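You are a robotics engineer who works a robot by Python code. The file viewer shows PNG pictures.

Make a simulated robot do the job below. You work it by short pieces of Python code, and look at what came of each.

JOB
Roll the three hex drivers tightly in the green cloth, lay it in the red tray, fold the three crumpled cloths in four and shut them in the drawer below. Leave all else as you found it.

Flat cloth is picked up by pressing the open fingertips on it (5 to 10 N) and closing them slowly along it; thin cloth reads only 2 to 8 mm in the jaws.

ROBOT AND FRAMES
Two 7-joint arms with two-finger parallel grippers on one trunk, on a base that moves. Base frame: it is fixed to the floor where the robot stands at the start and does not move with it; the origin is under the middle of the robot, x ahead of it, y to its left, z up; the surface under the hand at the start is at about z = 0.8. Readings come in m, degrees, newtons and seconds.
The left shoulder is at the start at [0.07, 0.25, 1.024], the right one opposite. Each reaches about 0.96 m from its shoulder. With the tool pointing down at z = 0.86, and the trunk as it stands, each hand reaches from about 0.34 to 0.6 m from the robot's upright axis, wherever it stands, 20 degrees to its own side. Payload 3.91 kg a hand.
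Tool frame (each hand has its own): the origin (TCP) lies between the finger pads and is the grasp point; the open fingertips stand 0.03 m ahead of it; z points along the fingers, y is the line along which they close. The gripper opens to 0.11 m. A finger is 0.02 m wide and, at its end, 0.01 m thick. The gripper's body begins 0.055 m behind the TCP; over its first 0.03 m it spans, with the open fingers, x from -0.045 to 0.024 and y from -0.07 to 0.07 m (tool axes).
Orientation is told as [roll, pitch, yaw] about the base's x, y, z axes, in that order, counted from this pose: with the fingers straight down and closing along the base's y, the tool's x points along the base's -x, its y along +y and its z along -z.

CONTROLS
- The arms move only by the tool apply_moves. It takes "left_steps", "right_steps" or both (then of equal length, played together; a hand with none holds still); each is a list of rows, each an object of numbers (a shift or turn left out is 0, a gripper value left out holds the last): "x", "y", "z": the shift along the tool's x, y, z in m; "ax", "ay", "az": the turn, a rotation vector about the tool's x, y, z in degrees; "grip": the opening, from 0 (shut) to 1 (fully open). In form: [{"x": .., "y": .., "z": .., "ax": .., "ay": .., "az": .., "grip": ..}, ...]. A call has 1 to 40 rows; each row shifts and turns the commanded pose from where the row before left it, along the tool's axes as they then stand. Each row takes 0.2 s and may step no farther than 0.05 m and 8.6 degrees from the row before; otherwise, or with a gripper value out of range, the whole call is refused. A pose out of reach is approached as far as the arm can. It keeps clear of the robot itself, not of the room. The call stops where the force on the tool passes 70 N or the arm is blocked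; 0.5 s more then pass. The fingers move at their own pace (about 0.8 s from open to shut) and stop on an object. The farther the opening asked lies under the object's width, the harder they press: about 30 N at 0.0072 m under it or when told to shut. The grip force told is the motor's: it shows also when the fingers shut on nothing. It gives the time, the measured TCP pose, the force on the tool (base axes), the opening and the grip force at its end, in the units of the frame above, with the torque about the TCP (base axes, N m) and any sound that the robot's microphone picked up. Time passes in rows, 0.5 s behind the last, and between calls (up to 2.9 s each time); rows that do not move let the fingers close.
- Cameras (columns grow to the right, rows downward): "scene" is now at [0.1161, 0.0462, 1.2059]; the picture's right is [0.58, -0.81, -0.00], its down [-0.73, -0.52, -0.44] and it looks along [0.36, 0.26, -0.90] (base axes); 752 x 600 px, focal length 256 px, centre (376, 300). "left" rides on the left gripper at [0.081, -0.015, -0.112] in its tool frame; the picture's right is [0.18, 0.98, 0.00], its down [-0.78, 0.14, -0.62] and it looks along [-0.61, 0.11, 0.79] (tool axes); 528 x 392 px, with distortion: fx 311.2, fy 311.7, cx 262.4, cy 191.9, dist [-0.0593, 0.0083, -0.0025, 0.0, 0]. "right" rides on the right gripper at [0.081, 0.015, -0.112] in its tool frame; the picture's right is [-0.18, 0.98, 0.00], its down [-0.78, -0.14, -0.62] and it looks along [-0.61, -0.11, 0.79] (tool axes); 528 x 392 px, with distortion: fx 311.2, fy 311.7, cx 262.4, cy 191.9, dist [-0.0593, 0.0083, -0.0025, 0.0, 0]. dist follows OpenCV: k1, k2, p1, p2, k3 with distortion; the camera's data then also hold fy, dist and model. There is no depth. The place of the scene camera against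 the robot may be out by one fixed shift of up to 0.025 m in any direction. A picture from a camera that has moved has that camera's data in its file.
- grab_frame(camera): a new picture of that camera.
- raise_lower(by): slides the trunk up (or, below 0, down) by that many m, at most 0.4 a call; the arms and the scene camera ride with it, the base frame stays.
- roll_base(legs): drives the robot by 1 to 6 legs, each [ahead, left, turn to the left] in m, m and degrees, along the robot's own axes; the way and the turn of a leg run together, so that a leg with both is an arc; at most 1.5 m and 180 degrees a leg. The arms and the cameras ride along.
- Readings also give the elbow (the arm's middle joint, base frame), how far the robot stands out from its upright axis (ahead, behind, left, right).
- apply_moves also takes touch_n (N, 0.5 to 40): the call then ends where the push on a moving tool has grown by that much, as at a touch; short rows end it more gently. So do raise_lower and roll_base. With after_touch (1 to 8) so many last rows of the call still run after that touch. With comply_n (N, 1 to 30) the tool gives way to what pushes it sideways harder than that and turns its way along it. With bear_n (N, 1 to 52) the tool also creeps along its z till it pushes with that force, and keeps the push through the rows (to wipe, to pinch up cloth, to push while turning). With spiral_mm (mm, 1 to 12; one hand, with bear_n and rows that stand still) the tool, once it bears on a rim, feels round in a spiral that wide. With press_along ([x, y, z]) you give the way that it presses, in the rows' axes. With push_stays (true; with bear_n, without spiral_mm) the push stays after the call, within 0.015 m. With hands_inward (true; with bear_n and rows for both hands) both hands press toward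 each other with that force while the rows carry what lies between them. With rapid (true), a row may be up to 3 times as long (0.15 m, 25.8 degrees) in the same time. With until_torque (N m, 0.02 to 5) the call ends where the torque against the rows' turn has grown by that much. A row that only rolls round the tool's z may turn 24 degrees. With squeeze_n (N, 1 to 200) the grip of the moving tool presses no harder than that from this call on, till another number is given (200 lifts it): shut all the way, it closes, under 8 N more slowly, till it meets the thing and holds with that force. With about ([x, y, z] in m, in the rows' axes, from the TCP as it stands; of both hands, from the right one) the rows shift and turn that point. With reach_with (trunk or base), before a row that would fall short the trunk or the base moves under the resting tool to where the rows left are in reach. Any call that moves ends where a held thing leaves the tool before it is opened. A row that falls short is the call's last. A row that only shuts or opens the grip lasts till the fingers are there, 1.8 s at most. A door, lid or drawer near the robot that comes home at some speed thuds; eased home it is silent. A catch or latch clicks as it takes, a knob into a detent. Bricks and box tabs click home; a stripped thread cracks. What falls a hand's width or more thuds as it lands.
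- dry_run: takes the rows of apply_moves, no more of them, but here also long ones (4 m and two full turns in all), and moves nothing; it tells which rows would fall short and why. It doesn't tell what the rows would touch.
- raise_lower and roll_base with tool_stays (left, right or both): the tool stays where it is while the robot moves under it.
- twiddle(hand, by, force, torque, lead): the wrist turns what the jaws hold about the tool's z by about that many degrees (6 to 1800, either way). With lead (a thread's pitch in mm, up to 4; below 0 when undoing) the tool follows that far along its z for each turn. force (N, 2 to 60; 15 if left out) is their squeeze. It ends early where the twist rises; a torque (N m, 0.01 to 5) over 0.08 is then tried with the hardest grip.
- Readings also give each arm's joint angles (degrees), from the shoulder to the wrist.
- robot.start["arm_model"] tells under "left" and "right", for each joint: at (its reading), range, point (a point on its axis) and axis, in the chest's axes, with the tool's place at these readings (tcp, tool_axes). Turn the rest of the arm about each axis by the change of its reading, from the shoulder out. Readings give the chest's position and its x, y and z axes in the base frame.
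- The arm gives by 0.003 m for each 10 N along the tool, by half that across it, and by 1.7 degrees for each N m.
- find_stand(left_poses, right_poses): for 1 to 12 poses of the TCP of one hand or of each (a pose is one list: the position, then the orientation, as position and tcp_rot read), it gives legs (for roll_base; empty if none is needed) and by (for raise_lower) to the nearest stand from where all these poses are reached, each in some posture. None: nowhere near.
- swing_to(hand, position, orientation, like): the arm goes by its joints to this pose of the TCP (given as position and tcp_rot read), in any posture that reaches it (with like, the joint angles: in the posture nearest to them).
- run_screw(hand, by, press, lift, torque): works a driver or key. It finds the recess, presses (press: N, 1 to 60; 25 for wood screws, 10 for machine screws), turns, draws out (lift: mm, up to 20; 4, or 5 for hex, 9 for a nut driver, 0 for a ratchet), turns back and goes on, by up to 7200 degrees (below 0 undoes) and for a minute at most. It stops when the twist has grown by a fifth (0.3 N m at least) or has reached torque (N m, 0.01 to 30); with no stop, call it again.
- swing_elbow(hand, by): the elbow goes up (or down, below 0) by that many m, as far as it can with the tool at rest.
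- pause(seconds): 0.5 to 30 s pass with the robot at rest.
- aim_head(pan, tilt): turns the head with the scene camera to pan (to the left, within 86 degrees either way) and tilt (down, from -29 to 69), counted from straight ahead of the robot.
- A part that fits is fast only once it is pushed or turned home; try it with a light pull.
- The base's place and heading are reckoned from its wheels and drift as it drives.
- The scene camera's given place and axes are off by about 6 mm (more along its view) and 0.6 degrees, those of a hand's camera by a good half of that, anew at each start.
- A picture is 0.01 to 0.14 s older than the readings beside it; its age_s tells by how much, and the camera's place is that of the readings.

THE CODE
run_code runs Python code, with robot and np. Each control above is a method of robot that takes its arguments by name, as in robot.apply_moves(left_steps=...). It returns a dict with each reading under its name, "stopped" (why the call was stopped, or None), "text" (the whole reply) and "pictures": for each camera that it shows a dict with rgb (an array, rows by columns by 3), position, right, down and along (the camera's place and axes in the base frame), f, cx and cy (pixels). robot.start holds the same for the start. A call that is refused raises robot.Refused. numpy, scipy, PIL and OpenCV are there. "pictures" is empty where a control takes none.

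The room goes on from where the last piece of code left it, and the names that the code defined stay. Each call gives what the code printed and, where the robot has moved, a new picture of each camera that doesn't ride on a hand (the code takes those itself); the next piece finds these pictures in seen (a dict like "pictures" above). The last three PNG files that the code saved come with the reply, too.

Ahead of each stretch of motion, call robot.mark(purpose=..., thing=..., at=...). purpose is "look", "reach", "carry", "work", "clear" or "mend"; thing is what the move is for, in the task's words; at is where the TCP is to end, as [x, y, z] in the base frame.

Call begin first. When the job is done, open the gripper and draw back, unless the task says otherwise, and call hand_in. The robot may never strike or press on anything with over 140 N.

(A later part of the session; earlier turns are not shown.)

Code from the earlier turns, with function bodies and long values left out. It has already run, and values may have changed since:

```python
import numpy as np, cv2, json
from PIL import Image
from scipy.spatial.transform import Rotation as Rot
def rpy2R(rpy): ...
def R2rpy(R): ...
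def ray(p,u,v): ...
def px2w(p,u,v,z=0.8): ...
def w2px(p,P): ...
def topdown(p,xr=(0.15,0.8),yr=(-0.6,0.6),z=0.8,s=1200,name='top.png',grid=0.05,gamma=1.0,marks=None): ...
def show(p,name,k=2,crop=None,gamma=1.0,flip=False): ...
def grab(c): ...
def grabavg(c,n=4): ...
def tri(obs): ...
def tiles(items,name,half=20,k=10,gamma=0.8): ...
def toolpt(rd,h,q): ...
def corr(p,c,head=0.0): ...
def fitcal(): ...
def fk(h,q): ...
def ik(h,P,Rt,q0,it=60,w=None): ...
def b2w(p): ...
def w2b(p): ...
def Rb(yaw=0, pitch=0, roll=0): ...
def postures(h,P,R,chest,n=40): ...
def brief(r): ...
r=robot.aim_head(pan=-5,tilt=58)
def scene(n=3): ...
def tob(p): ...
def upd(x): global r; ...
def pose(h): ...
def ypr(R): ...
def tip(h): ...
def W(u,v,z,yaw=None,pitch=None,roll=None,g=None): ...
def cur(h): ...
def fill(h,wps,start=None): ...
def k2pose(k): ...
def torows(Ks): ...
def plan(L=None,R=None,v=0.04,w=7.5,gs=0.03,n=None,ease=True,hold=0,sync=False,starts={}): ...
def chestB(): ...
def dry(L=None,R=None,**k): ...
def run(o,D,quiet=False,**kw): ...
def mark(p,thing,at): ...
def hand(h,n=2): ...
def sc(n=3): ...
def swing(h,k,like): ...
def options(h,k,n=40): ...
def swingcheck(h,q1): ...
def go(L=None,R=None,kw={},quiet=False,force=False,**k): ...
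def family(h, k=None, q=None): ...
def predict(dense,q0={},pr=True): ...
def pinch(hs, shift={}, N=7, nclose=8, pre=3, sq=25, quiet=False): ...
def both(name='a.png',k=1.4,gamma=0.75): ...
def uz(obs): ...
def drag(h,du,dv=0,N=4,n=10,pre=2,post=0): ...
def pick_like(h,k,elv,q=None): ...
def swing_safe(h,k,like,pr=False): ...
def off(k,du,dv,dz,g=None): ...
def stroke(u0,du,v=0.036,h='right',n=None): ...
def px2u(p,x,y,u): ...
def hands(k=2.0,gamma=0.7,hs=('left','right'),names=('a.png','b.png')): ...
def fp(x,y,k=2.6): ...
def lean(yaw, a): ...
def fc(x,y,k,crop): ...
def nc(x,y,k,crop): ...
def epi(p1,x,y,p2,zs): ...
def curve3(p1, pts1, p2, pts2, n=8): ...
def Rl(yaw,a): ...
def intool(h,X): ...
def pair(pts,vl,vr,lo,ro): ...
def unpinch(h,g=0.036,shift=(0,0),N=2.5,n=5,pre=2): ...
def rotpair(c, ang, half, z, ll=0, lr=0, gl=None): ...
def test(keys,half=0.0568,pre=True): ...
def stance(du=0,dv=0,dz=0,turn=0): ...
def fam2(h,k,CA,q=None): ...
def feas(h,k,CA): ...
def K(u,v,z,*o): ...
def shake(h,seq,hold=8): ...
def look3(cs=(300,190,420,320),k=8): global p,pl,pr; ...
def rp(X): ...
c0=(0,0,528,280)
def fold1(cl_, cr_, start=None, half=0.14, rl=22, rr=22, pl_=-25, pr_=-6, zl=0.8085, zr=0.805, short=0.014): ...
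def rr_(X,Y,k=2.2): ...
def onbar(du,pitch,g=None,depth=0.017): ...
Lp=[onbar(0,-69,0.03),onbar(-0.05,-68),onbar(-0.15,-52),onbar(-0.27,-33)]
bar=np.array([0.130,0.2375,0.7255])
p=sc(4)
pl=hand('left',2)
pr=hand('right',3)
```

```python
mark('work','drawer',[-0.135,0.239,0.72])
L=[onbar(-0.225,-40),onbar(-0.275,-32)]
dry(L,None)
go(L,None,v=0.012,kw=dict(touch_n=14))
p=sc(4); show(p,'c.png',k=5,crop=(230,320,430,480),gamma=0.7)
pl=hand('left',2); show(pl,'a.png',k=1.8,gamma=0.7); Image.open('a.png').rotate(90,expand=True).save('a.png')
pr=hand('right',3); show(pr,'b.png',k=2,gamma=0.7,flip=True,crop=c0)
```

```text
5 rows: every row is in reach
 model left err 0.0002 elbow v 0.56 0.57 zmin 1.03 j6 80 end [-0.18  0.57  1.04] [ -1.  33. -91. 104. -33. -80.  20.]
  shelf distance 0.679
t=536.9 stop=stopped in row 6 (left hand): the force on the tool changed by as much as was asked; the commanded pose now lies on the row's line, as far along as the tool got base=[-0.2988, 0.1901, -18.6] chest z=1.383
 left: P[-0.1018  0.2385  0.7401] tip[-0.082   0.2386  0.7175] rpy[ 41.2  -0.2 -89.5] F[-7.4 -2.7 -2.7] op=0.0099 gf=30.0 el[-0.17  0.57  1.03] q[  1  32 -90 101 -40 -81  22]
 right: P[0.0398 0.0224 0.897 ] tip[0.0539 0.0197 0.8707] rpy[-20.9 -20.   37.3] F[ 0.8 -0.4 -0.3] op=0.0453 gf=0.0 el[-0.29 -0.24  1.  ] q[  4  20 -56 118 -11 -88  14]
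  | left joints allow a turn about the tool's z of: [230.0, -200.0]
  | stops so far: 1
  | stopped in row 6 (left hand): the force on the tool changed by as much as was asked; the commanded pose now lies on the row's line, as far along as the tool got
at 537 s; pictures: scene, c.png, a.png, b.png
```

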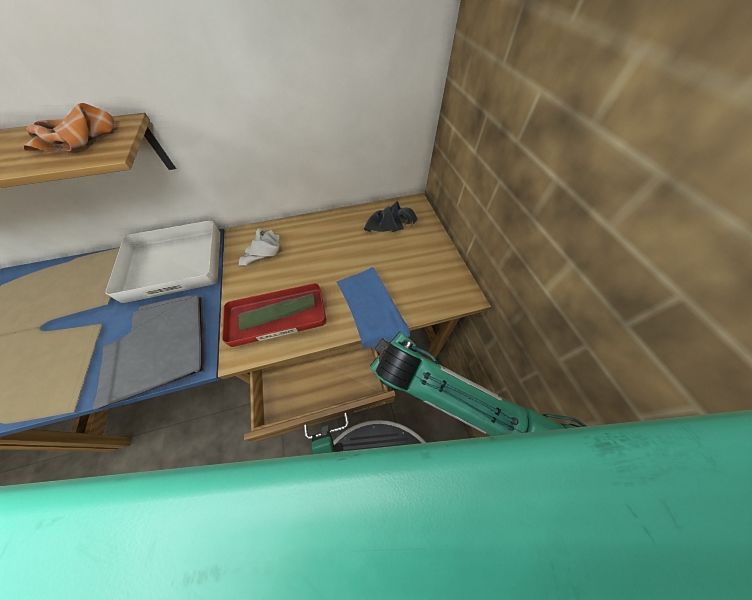

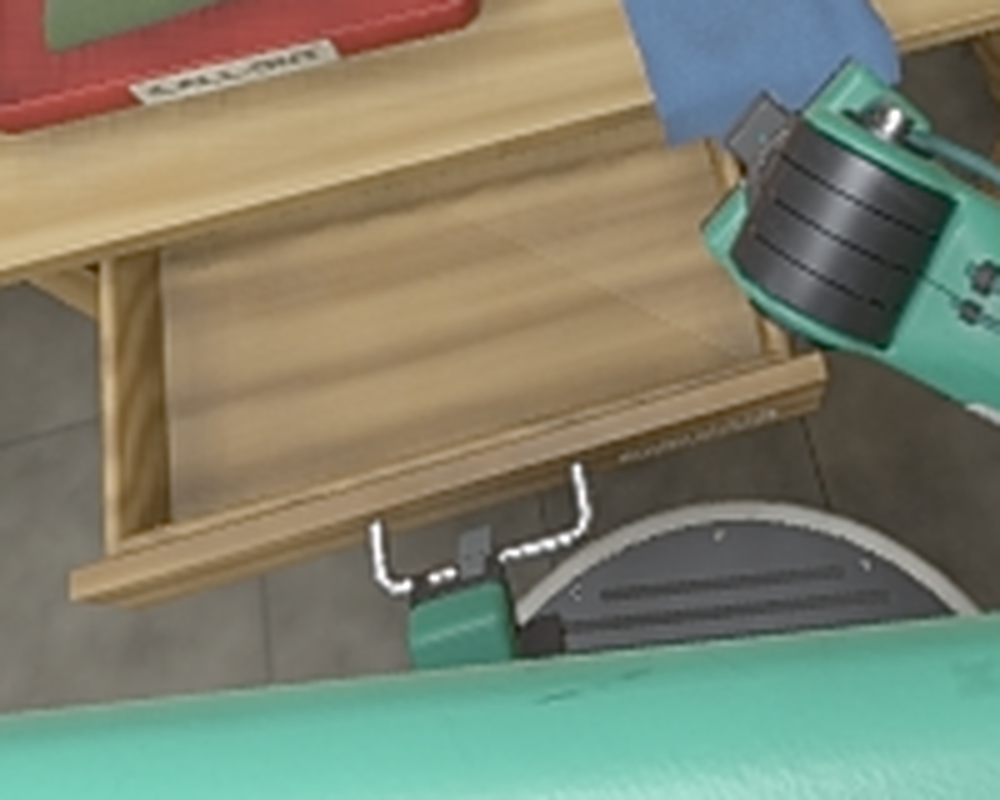

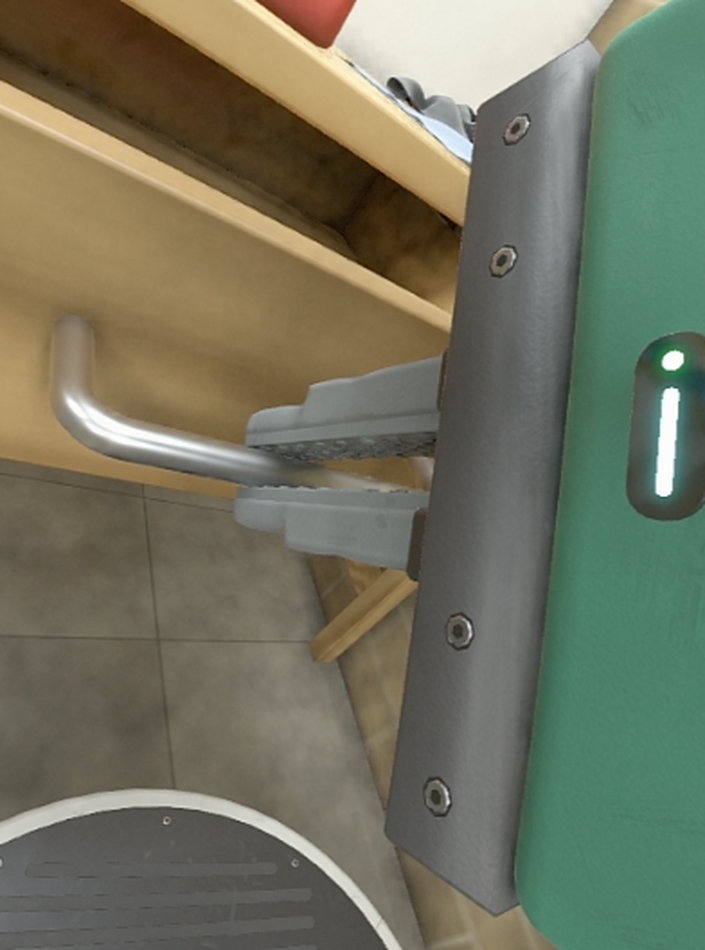

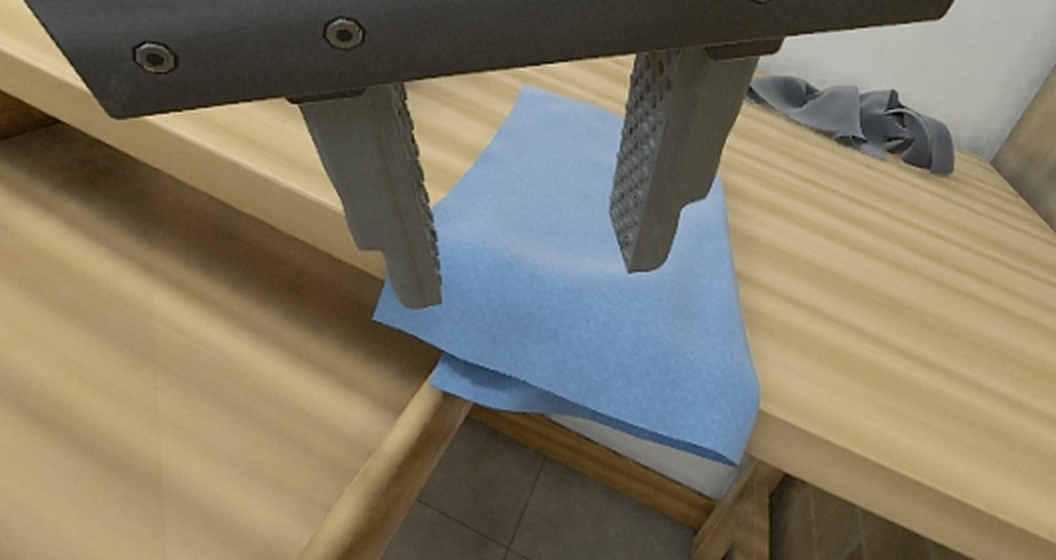

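```python
cs=(230,320,430,480)
for nm,a,z in [('front top outer L',(72,590),0.768),('front top outer R',(824,375),0.768),('front top inner L',(72,568),0.768),('front top inner R',(822,353),0.768),('inner wall top L',(120,540),0.76),('inner wall top R',(768,356),0.76),('left wall top inner',(112,262),0.76),('left wall top outer',(100,265),0.76),('floor L',(170,500),0.686),('floor L far',(160,255),0.686),('floor R',(755,340),0.686),('bench edge',(400,165),0.801)]:
    print(nm,px2w(p,*nc(*a,5,cs),z).round(4))
show(pl,'a.png',k=5,gamma=0.45,crop=(340,60,528,300)); Image.open('a.png').rotate(90,expand=True).save('a.png')
def rl_(X,Y,k,crop): return crop[2]-Y/k,crop[1]+X/k
print('back corner',[px2w(pl,*rl_(345,235,1.8,(0,0,528,392)),z).round(3) for z in (0.755,0.76,0.765)], pl['position'])
d=ray(pl,*rl_(345,235,1.8,(0,0,528,392))); o=np.array(pl['position']); print([ (o+d*(v_-o[1])/d[1]).round(3) for v_ in (0.058,0.04,0.0)])
print('front top',px2u(pl,*rl_(200,195,1.8,(0,0,528,392)),-0.055).round(4))
```

```text
front top outer L [-0.0429  0.4489  0.768 ]
front top outer R [-0.0486  0.0261  0.768 ]
front top inner L [-0.032   0.4487  0.768 ]
front top inner R [-0.0365  0.0234  0.768 ]
inner wall top L [-0.0235  0.4264  0.76  ]
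inner wall top R [-0.0279  0.0538  0.76  ]
left wall top inner [0.1363 0.4261 0.76  ]
left wall top outer [0.1364 0.4332 0.76  ]
floor L [0.0059 0.4246 0.686 ]
floor L far [0.1624 0.4231 0.686 ]
floor R [-0.0012  0.0524  0.686 ]
bench edge [0.1326 0.2403 0.801 ]
back corner [array([0.049, 0.187, 0.755]), array([0.029, 0.198, 0.76 ]), array([0.009, 0.209, 0.765])] [-0.18795676  0.31925593  0.8147    ]
[array([0.28 , 0.058, 0.697]), array([0.312, 0.04 , 0.689]), array([0.384, 0.   , 0.67 ])]
front top [-0.055   0.2815  0.7731]
at 537 s; pictures: a.png
```

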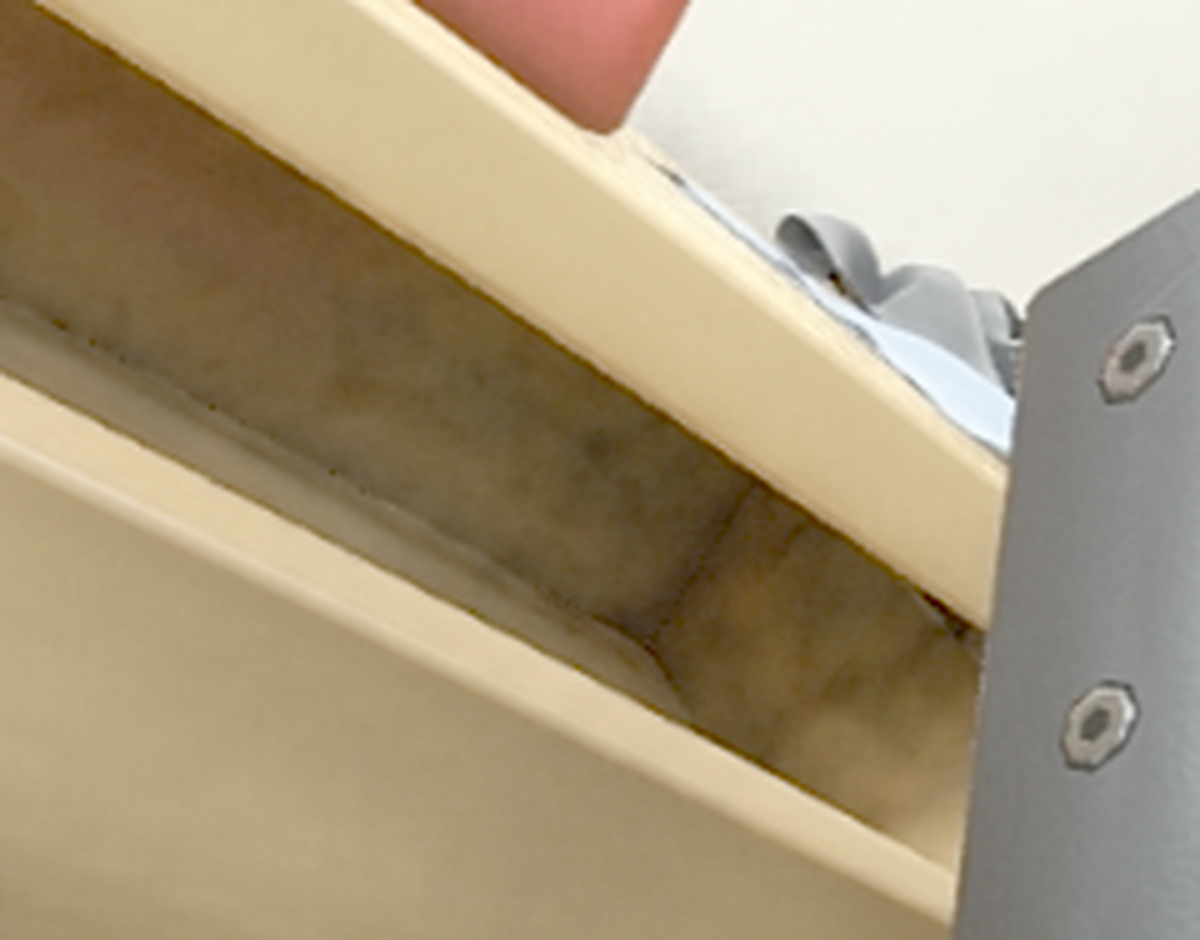

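```python
def hd(yaw,pitch,h,roll=0):
    R=Rot.from_euler('z',h,degrees=True).as_matrix()@Rb(yaw,pitch,roll); y=np.array(ypr(R)); y[0]+=360*np.round((yaw-y[0])/360); return y
DRAW=dict(front=-0.056)
def boxes():
    f=DRAW['front']
    return {'drawer front':([f,0.024,0.673],[f+0.03,0.45,0.773]),'drawer right':([f,0.041,0.675],[f+0.36,0.054,0.765]),'drawer left':([f,0.424,0.675],[f+0.36,0.437,0.765]),
            'drawer floor':([f,0.041,0.675],[f+0.36,0.437,0.69]),'bench':([0.131,-0.37,0.772],[0.77,0.51,0.801]),'tray':([0.21,0.176,0.8],[0.37,0.485,0.837]),'roll':([0.255,0.195,0.8],[0.335,0.44,0.862])}
def handpts(k):
    P,R=k2pose(np.array(k,float)); g=k[6]/2; G=lambda a,b,n:np.linspace(a,b,n)
    body=[(x,y,z) for x in G(-0.045,0.024,8) for y in G(-0.07,0.07,15) for z in (-0.055,-0.07,-0.085,-0.11)]
    cam=[(x,y,z) for x in G(0.06,0.105,4) for y in G(-0.035,0.035,5) for z in (-0.095,-0.135)]
    fing=[(x,s*(g+t),z) for s in (-1,1) for x in (-0.01,0,0.01) for z,ts in [(0.03,(0,0.009))]+[(zz,(0,0.01)) for zz in (0.022,0.015)]+[(zz,(0,0.015+0.1*(0.01-zz))) for zz in G(0.01,-0.05,7)] for t in ts]
    wrist=[(0.048*np.cos(a),0.048*np.sin(a),z) for a in G(0,6.28,12) for z in (-0.13,-0.16,-0.19,-0.22)]
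    return {n:P+np.array(a)@R.T for n,a in (('body',body),('cam',cam),('fingers',fing),('wrist',wrist))}
def room(D,lim=0.015,skip=()):
    for h,Ks in D.items():
        best={}
        for i,k in enumerate(Ks):
            for n,X in handpts(k).items():
                for b,(lo,hi) in boxes().items():
                    q=np.maximum(np.array(lo)-X,X-np.array(hi)); d=(np.linalg.norm(np.maximum(q,0),axis=1)+np.minimum(q.max(1),0)).min()
                    if d<best.get((n,b),(9,0))[0]: best[(n,b)]=(d,i)
        print(' ',h,{f'{n}/{b}':(round(float(d),4),i) for (n,b),(d,i) in best.items() if d<lim})
    if len(D)==2:
        from scipy.spatial import cKDTree
        d=[cKDTree(np.concatenate(list(handpts(a).values()))).query(np.concatenate(list(handpts(b).values())))[0].min() for a,b in zip(D['left'],D['right'])]
        print('  hands apart',round(min(d),3),int(np.argmin(d)))
kr=[0.06,-0.08,0.825,*hd(90,-62,14),0.045]
for q,e in family('right',kr,[-14,17,-33,97,-48,-27,-27]):
    if -0.27<e[1]<-0.08 and e[0]<-0.2: print(e.round(2),q.round())
print(cur('left').round(3))
```

```text
[-0.49 -0.12  1.03] [ -30.    5.   -7.  108.   42.  -22. -136.]
[-0.49 -0.14  1.03] [ -29.    8.  -10.  108.   37.  -19. -129.]
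[-0.48 -0.15  1.03] [ -29.   11.  -12.  108.   31.  -18. -121.]
[-0.48 -0.17  1.03] [ -28.   13.  -14.  108.   26.  -17. -114.]
[-0.48 -0.18  1.03] [ -28.   15.  -16.  108.   20.  -16. -106.]
[-0.48 -0.2   1.03] [-27.  17. -18. 108.  14. -15. -98.]
[-0.47 -0.21  1.03] [-26.  19. -19. 108.   8. -15. -91.]
[-0.47 -0.22  1.03] [-26.  21. -21. 108.   2. -14. -83.]
[-0.47 -0.23  1.04] [-25.  22. -23. 108.  -4. -14. -76.]
[-0.46 -0.24  1.04] [-24.  24. -25. 108. -10. -15. -68.]
[-0.46 -0.25  1.04] [-23.  26. -26. 108. -16. -15. -61.]
[-0.45 -0.27  1.04] [-22.  27. -28. 108. -22. -16. -53.]
[ -0.082   0.239   0.718 -89.492 -41.2     0.179   0.   ]
at 537 s; pictures: none, as the robot has not moved
```

```python
k=cur('left'); z=Rb(-90,-41,0)[:,2]
L=[W(*(k[:3]-0.003*z),-90,-41,0,0.03),W(*(k[:3]-0.04*z),-90,-36,0,0.036),W(-0.10,0.22,0.815,-90,-33,0,0.045),W(-0.03,0.17,0.85,*hd(-90,-45,-8),0.055),W(0.045,0.115,0.845,*hd(-90,-54,-12),0.06)]
o,D=dry(L,None,gs=0.012); room(D)
kr=[0.06,-0.066,0.825,*hd(90,-62,3),0.045]
q,e=pick_like('right',kr,-0.2,[-14,17,-33,97,-48,-27,-27]); print(q.round(),e.round(2))
mark('clear','drawer handle',[0.045,0.115,0.845])
kr0=kr
C,A=chestB(); q0=np.array(r['right_joint angles'])
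Ks=[]
for t in np.linspace(0,1,12):
    P_,R_,pts,_=fk('right',q0+(q-q0)*t); R_=A@R_; Ks.append([*(C+A@P_+0.03*R_[:,2]),*ypr(R_),0.045])
print(np.round(Ks,3)[::2]); room({'right':Ks},0.03)
```

```text
12 rows: every row is in reach
 model left err 0.0 elbow v 0.52 0.59 zmin 1.03 j6 93 end [-0.09  0.52  1.03] [ 16.  26. -89. 110. -38. -83.   2.]
  shelf distance 0.617
  left {'fingers/drawer front': (0.0107, 3)}
[-26.  17. -26. 108. -40. -22. -42.] [-0.47 -0.19  1.03]
[[  0.052   0.02    0.872  34.836 -28.334  -5.127   0.045]
 [  0.072   0.013   0.864  41.821 -35.431  -2.728   0.045]
 [  0.086  -0.001   0.856  50.192 -42.472  -1.51    0.045]
 [  0.091  -0.02    0.848  60.162 -49.107  -0.826   0.045]
 [  0.086  -0.039   0.84   71.707 -55.035  -0.01    0.045]
 [  0.071  -0.058   0.83   84.586 -59.968   1.503   0.045]]
  right {}
at 537 s; pictures: scene
```

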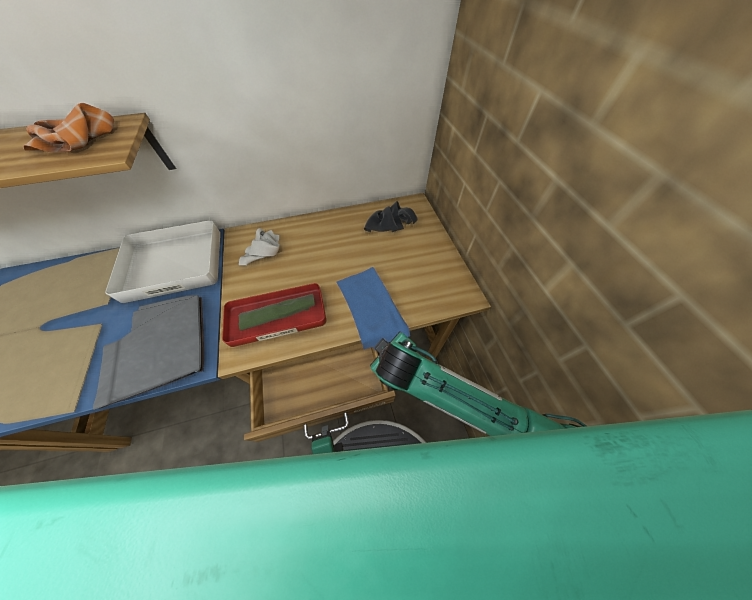

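```python
mark('reach','blue cloth (end of the strip)',kr[:3])
swing_safe('right',kr,q)
mark('reach','blue cloth (end of the strip)',[0.045,0.115,0.845])
go(L,None,gs=0.012,hold=1)
def side(h,name,k=2.0,gamma=0.7,crop=(0,0,528,300),n=3):
    # picture of a hand that closes up-down, turned upright
    q_=hand(h,n); show(q_,name,k=k,gamma=gamma,crop=crop); Image.open(name).rotate(90 if h=='left' else -90,expand=True).save(name); return q_
def sl(X,Y,k,crop): return crop[2]-Y/k,crop[1]+X/k
def sr(X,Y,k,crop): return crop[0]+Y/k,crop[3]-X/k
cl=(100,0,440,280); pl=side('left','a.png',3,0.7,cl); pr=side('right','b.png',3,0.7,cl)
p=sc(6); cs=(340,310,430,380); show(p,'c.png',k=11,crop=cs,gamma=0.75)
```

```text
swing: tip z min 0.825 u 0.05 0.09 v -0.07 0.02 elbow v -0.24 z 1.0
t=539.6 stop=None base=[-0.2985, 0.1901, -18.6] chest z=1.3836
 left: P[-0.1017  0.2385  0.7401] tip[-0.0819  0.2386  0.7175] rpy[ 41.1  -0.2 -89.5] F[-6.7 -2.9 -3.1] op=0.0099 gf=29.7 el[-0.17  0.57  1.04] q[  1  32 -90 101 -40 -81  22]
 right: P[ 0.0334 -0.0676  0.8388] tip[ 0.0598 -0.0661  0.8247] rpy[-61.9  -0.2  93.1] F[ 0.8 -1.7 -0.4] op=0.0453 gf=0.0 el[-0.47 -0.19  1.03] q[-26  17 -26 108 -39 -21 -42]
  | stops so far: 1
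t=543.8 stop=None base=[-0.2985, 0.1901, -18.6] chest z=1.384
 left: P[0.0223 0.1188 0.8633] tip[0.0462 0.1137 0.8459] rpy[  54.5    0.5 -102.4] F[ 0.3 -0.6  0.1] op=0.0597 gf=0.1 el[-0.09  0.51  1.03] q[ 15  26 -89 110 -39 -83   1]
 right: P[ 0.0343 -0.0679  0.8389] tip[ 0.0607 -0.0664  0.8247] rpy[-61.8  -0.2  93.1] F[ 0.4 -1.7 -0.7] op=0.0453 gf=0.0 el[-0.47 -0.19  1.03] q[-26  17 -26 108 -39 -22 -42]
  | left joints allow a turn about the tool's z of: [220.0, -220.0]
  | stops so far: 1
at 544 s; pictures: scene, a.png, b.png, c.png
```

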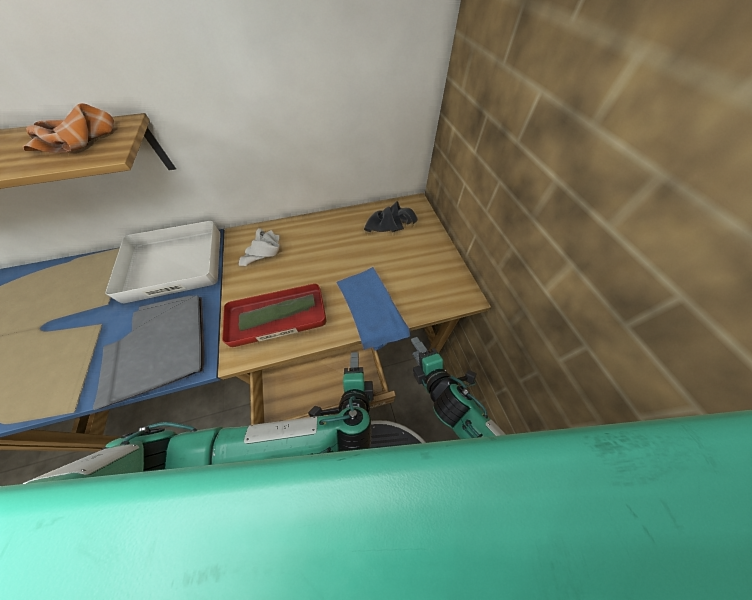

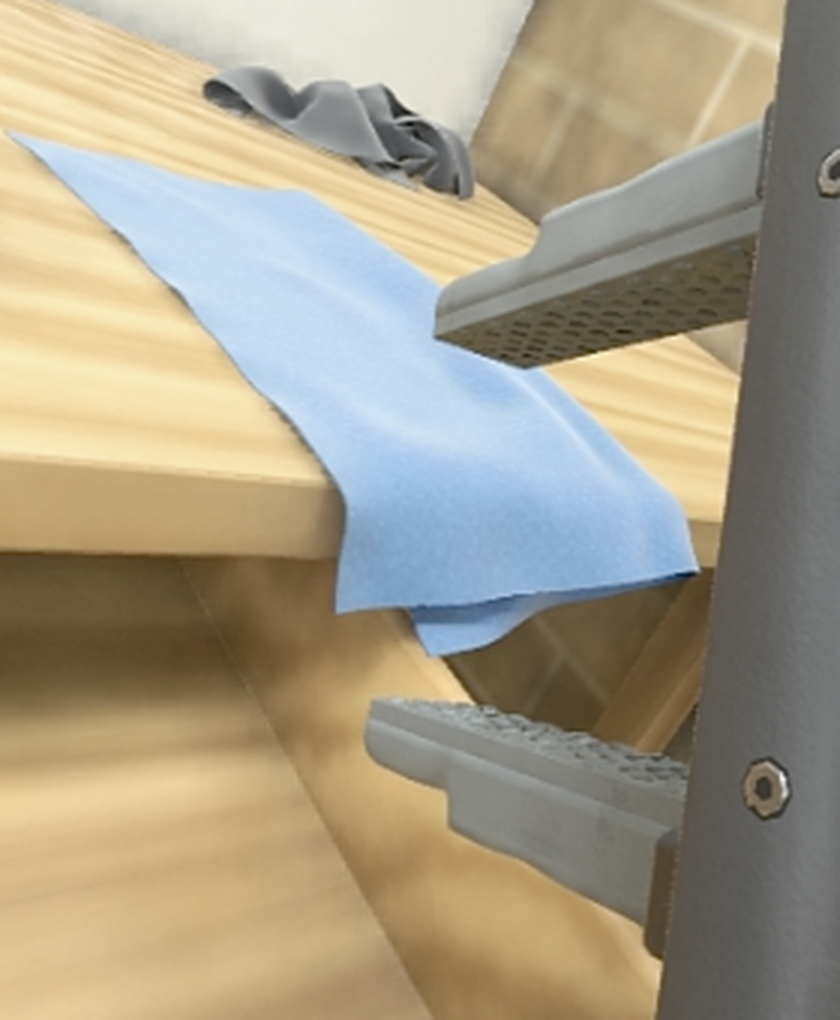

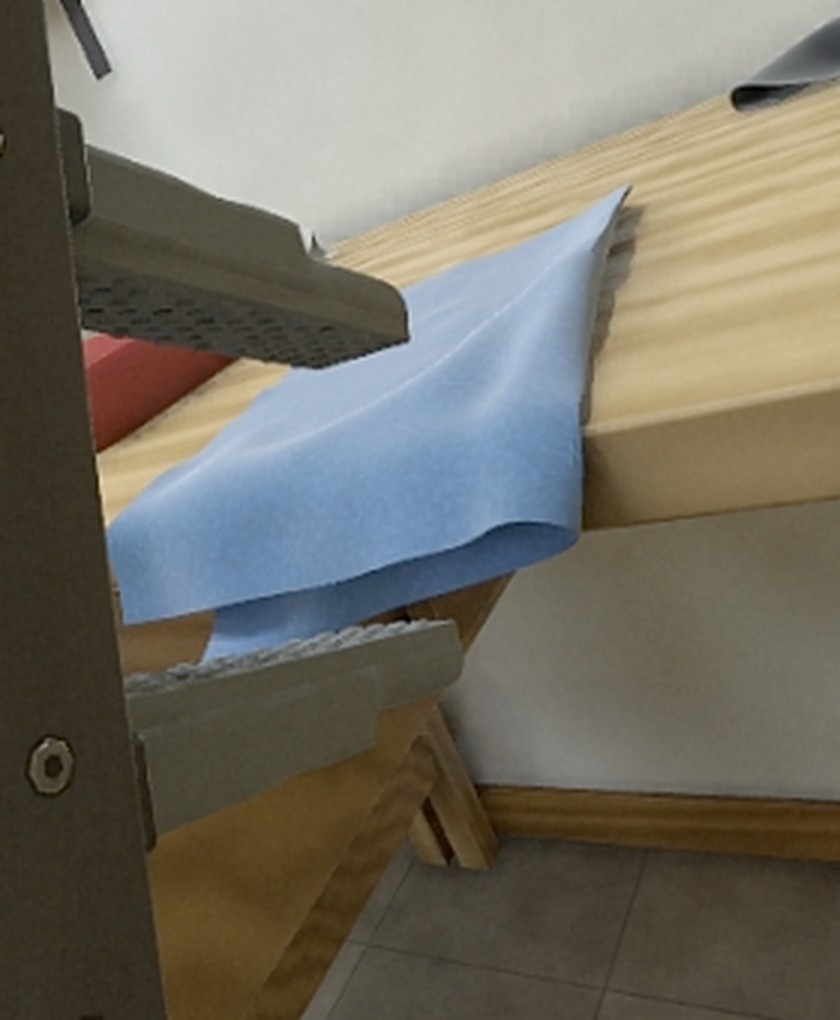

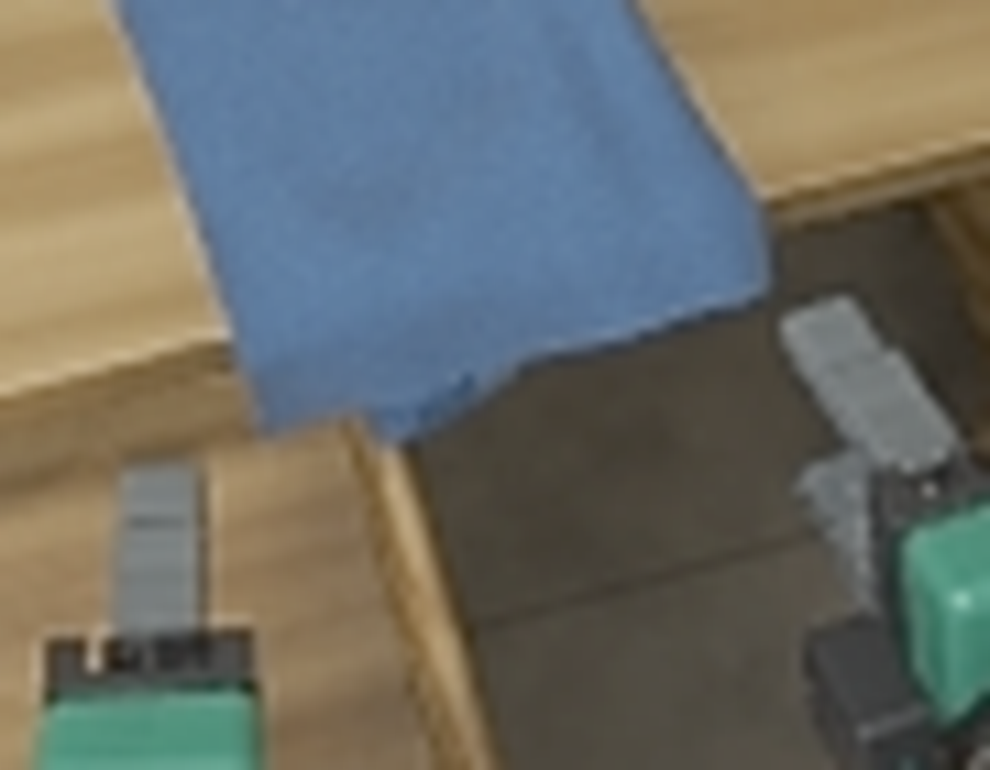

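```python
SL=lambda x,y:(pl,*sl(x,y,3,cl)); SR=lambda x,y:(pr,*sr(x,y,3,cl)); SC=lambda x,y:(p,*nc(x,y,11,cs))
print('top corner',tri([SL(336,613),SR(124,622)]),tri([SL(336,613),SC(262,435)]))
print('low corner',tri([SL(428,656),SC(392,445)]))
print('fold end',tri([SL(699,572),SR(578,535)]),tri([SR(578,535),SC(770,290)]))
print('top hem',curve3(pr,[sr(*a,3,cl) for a in [(124,622),(230,602),(350,578),(460,545),(515,522)]],p,[nc(*a,11,cs) for a in [(262,435),(350,410),(470,375),(600,338),(740,290)]],6).round(3))
print('low hem',curve3(pr,[sr(*a,3,cl) for a in [(360,620),(450,590),(540,562),(575,545)]],pl,[sl(*a,3,cl) for a in [(428,656),(490,645),(540,612),(620,590),(699,572)]],4).round(3))
for s,nm in ((SR(700,410),'R top edge'),(SR(700,514),'R under'),(SL(200,468),'L top edge'),(SL(200,555),'L under')): print(nm,px2u(*s,0.131).round(4))
print('wall top',tri([SL(440,680),SC(400,480)]), [px2w(*SC(415,520),z).round(3) for z in (0.755,0.765)])
d=ray(*SL(470,700)); o=np.array(pl['position']); print('wall outer top edge',(o+d*(0.041-o[1])/d[1]).round(4))
```

```text
top corner (array([0.10166682, 0.07956733, 0.77895555]), [array([-1.4, -0.2]), array([-1.1, -0.1])]) (array([0.10698787, 0.07739911, 0.77719729]), [array([ 1.3, -1.5]), array([0.4, 0.3])])
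low corner (array([0.10011505, 0.0418805 , 0.76396351]), [array([-0.2,  0.1]), array([-0. , -0.1])])
fold end (array([ 0.10252273, -0.07498883,  0.79153448]), [array([-3. , -0.5]), array([-5.5,  0.3])]) (array([ 0.1059262 , -0.07392744,  0.78694591]), [array([-1.8, -1.8]), array([-0.3,  0.4])])
top hem [[ 0.105  0.08   0.778  2.295]
 [ 0.109  0.051  0.776  0.009]
 [ 0.109  0.018  0.778  0.034]
 [ 0.108 -0.011  0.781  0.017]
 [ 0.108 -0.036  0.785  0.009]
 [ 0.108 -0.058  0.79   0.032]]
low hem [[ 0.11  -0.002  0.766  0.087]
 [ 0.116 -0.023  0.768  0.054]
 [ 0.118 -0.045  0.771  0.038]
 [ 0.118 -0.065  0.777  0.031]]
R top edge [ 0.131  -0.0972  0.7989]
R under [ 0.131  -0.0902  0.7738]
L top edge [0.131  0.1137 0.8027]
L under [0.131  0.1051 0.7762]
wall top (array([0.09006083, 0.0427469 , 0.76311118]), [array([-0.6,  0.6]), array([-0.2, -0.2])]) [array([0.079, 0.041, 0.755]), array([0.076, 0.042, 0.765])]
wall outer top edge [0.0791 0.041  0.766 ]
at 544 s; pictures: none, as the robot has not moved
```

```python
def lowtip(h,u,v,z,e,g,head=0):
    # waypoint from the lower pad's tip, the tool's dip e and heading
    o=hd(90 if h=='right' else -90,-(90-e),head); ch,sh=np.cos(np.radians(head)),np.sin(np.radians(head)); s=g/2*np.sin(np.radians(e))
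    return W(u+s*ch,v+s*sh,z+g/2*np.cos(np.radians(e)),*o,g)
def go_lag(L=None,R=None,kw={},dryonly=False,lim=0.008,**k):
    o,D=plan(L,R,hold=2,**k)
    for h in D:
        D[h][1:,6]=D[h][:-1,6].copy(); o[h+'_steps']=torows(D[h])
    t=robot.dry_run(**o)['text']; print(len(D[h]),t); bad=predict(D)['bad']; room(D,lim)
    if dryonly: return o,D
    if not t.startswith('every row') or [b for b in bad if 'body at bench' not in b]: raise Exception('GUARD')
    return run(o,D,**kw)
vr=-0.061
Ra=[lowtip('right',0.085,vr-0.002,0.774,28,0.064,3),lowtip('right',0.11,vr-0.001,0.764,28,0.064,3),lowtip('right',0.134,vr,0.7615,28,0.064,3)]
o,D=dry(None,Ra,v=0.018); room(D)
mark('reach','blue cloth (end of the strip)',[0.12,vr,0.80])
go(None,Ra,v=0.018,hold=1)
pr=side('right','b.png',3,0.7,cl)
```

```text
7 rows: every row is in reach
 model right err 0.0001 elbow v -0.2 -0.18 zmin 1.0 j6 22 end [-0.38 -0.18  1.  ] [-13.  13. -28.  94. -37. -21. -42.]
  right {'fingers/bench': (0.0076, 7)}
t=546.3 stop=None base=[-0.2985, 0.1901, -18.6] chest z=1.384
 left: P[0.022  0.1192 0.8629] tip[0.0459 0.1141 0.8455] rpy[  54.5    0.5 -102.3] F[ 0.1 -0.6  0.1] op=0.0597 gf=0.1 el[-0.09  0.51  1.03] q[ 15  26 -89 110 -39 -83   2]
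 right: P[ 0.1216 -0.0616  0.8042] tip[ 0.1481 -0.0603  0.7901] rpy[-62.    0.1  92.8] F[ 0.6 -1.8 -0.7] op=0.0633 gf=0.0 el[-0.39 -0.18  1.  ] q[-13  13 -28  94 -37 -21 -42]
  | right joints allow a turn about the tool's z of: [140.0, -220.0]
  | stops so far: 1
at 546 s; pictures: scene, b.png
```

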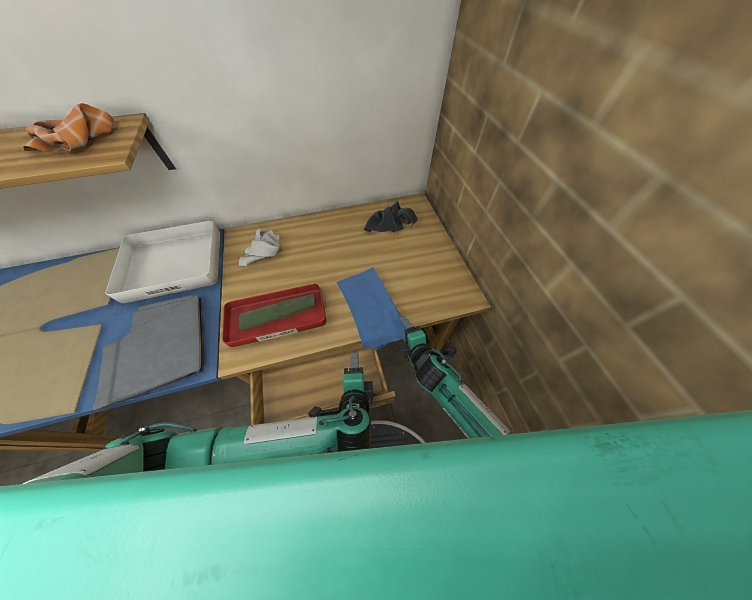

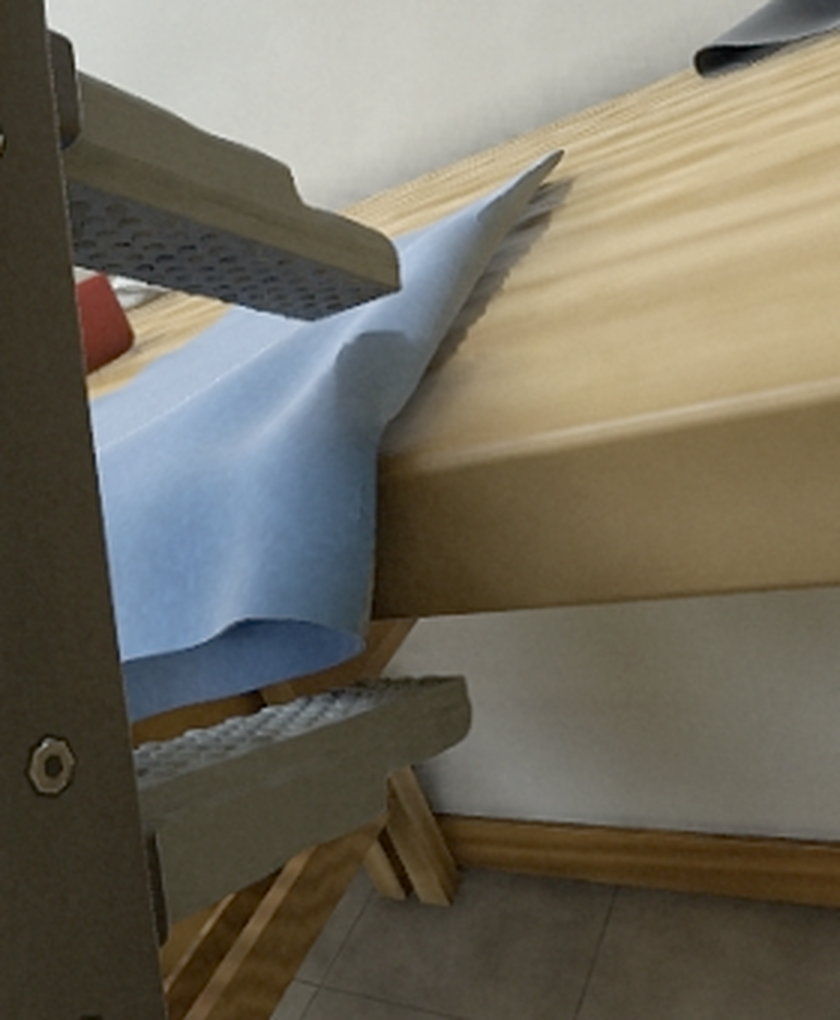

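```python
Rc=[lowtip('right',u,vr,z,28,g,3) for u,z,g in [(0.130,0.7675,0.059),(0.125,0.7735,0.053),(0.1205,0.783,0.038),(0.1185,0.793,0.021),(0.1195,0.802,0.0)]]
go_lag(None,Rc,v=0.008,gs=0.008)
pr=side('right','b.png',3,0.7,cl); pl=side('left','a.png',3,0.7,cl)
```

```text
13 every row is in reach
 model right err 0.0001 elbow v -0.19 -0.18 zmin 1.0 j6 22 end [-0.41 -0.19  1.01] [-17.  14. -28.  99. -37. -22. -42.]
  right {'fingers/bench': (0.0057, 2)}
t=549.1 stop=None base=[-0.2985, 0.1901, -18.6] chest z=1.384
 left: P[0.022  0.1192 0.8629] tip[0.0459 0.1141 0.8455] rpy[  54.5    0.5 -102.3] F[ 0.2 -0.5  0.2] op=0.0597 gf=0.0 el[-0.09  0.51  1.03] q[ 15  26 -89 110 -39 -83   2]
 right: P[ 0.0931 -0.0629  0.8164] tip[ 0.1196 -0.0615  0.8023] rpy[-62.    0.2  93.1] F[ 0.9 -1.7  1.8] op=0.0024 gf=29.6 el[-0.41 -0.19  1.01] q[-17  15 -27  99 -38 -21 -42]
  | right joints allow a turn about the tool's z of: [150.0, -220.0]
  | stops so far: 1
at 549 s; pictures: scene, b.png, a.png
```

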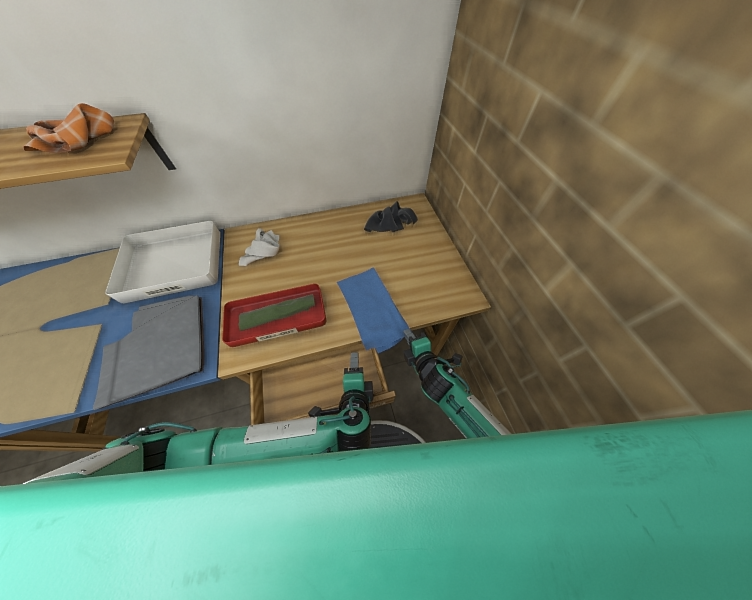

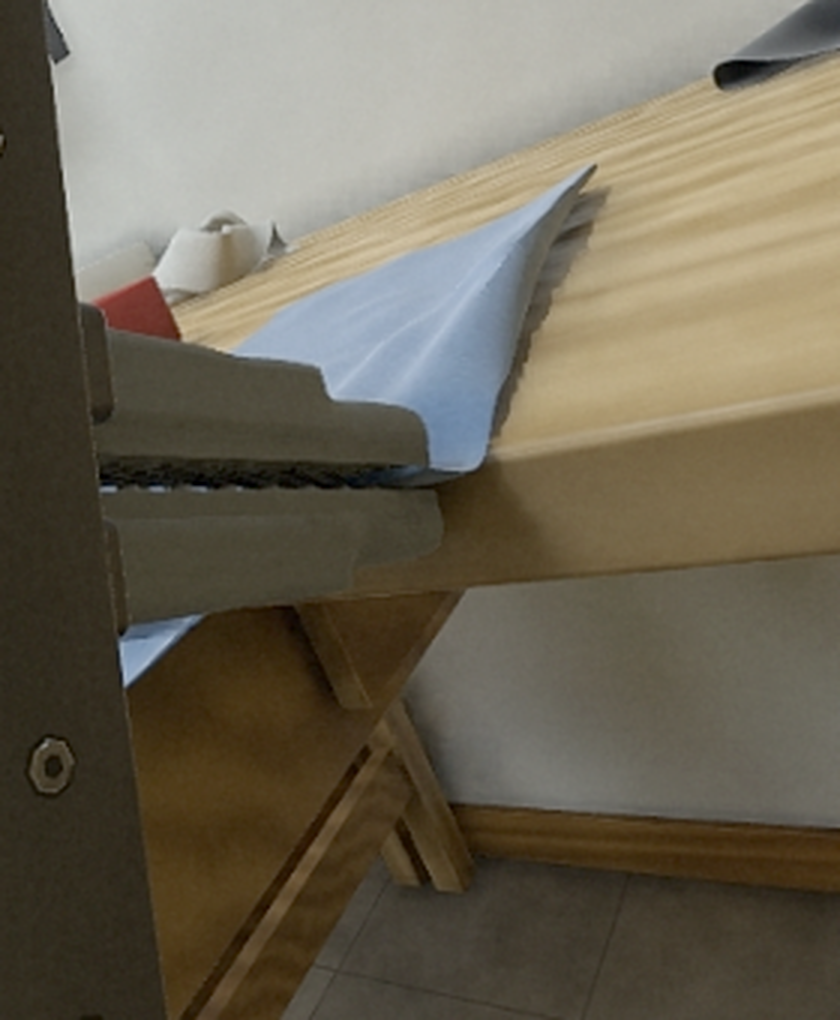

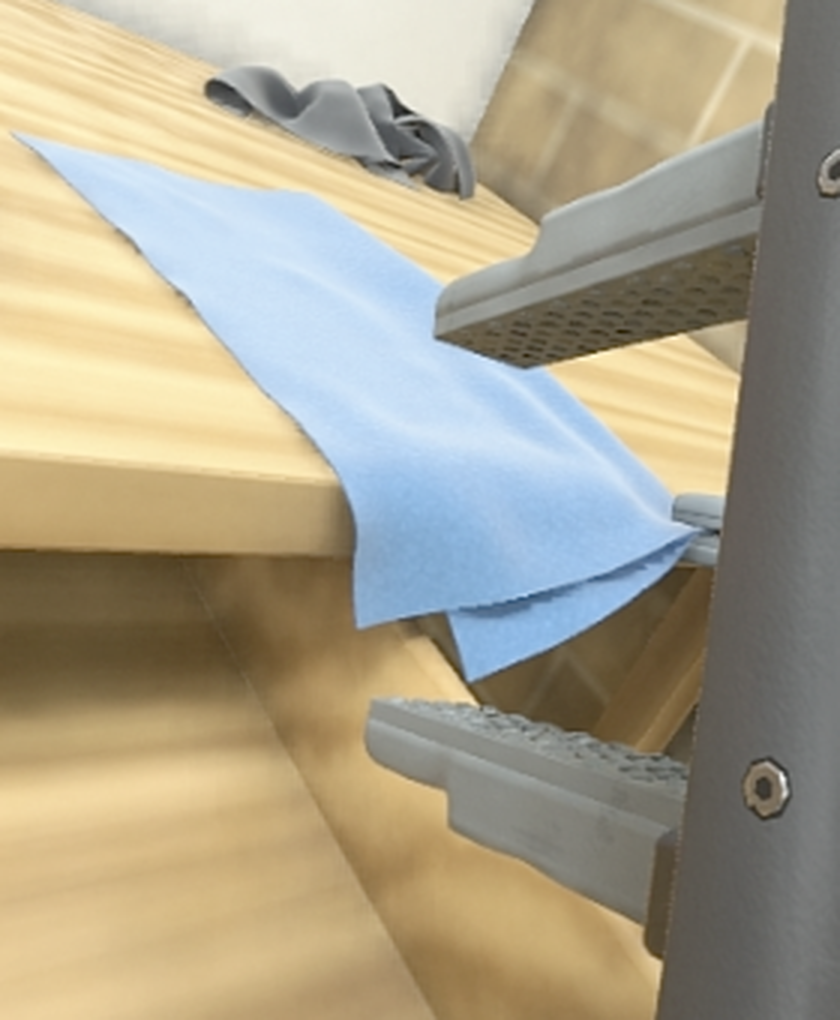

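```python
p=sc(8); cs=(345,310,425,370); show(p,'c.png',k=12,crop=cs,gamma=0.75)
SL=lambda x,y:(pl,*sl(x,y,3,cl))
for z in (0.755,0.765,0.775): print(z,px2w(*SL(470,682),z).round(4),px2w(*SL(357,629),z).round(4))
```

```text
0.755 [0.0961 0.0238 0.755 ] [0.1228 0.0515 0.755 ]
0.765 [0.0865 0.0359 0.765 ] [0.1116 0.0619 0.765 ]
0.775 [0.077  0.0479 0.775 ] [0.1004 0.0722 0.775 ]
at 549 s; pictures: c.png
```

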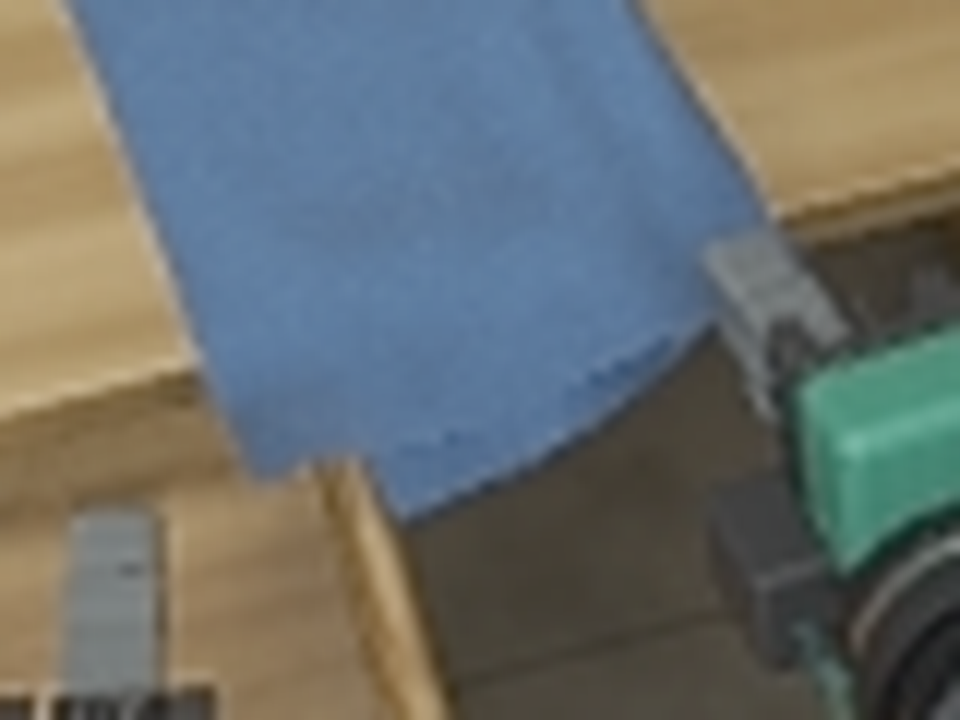

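```python
vl=0.012
La=[lowtip('left',0.04,0.05,0.80,38,0.08,-12),lowtip('left',0.05,vl+0.012,0.775,38,0.088,-11)]
Ra=[W(0.121,-0.07,0.805,*hd(90,-60,8)),W(0.122,-0.077,0.807,*hd(90,-56,12))]
o,D=dry(La,Ra,v=0.02); room(D)
Lb=[lowtip('left',0.075,vl+0.007,0.752,38,0.088,-11),lowtip('left',0.118,vl,0.741,38,0.088,-11)]
o,D=plan(La+Lb,Ra+Ra[-1:]*2,v=0.02,sync=True); print(robot.dry_run(**o)['text']); room(D)
```

```text
7 rows: every row is in reach
 model left err 0.0001 elbow v 0.42 0.51 zmin 1.01 j6 83 end [-0.08  0.42  1.01] [ 18.  12. -86.  93. -33. -80.   1.]
 model right err 0.0002 elbow v -0.29 -0.19 zmin 1.01 j6 27 end [-0.37 -0.29  1.03] [ -7.  30. -40. 102. -18. -27. -46.]
 GUARD ['right elbow at wall']
  shelf distance 0.618
  left {'fingers/drawer right': (0.0068, 7)}
  right {'fingers/bench': (0.0092, 7)}
  hands apart 0.026 7
every row is in reach
  left {'body/drawer right': (0.0078, 11), 'fingers/drawer right': (0.0043, 8), 'fingers/bench': (0.0093, 11)}
  right {'fingers/bench': (0.0092, 7)}
  hands apart 0.014 10
at 549 s; pictures: scene
```

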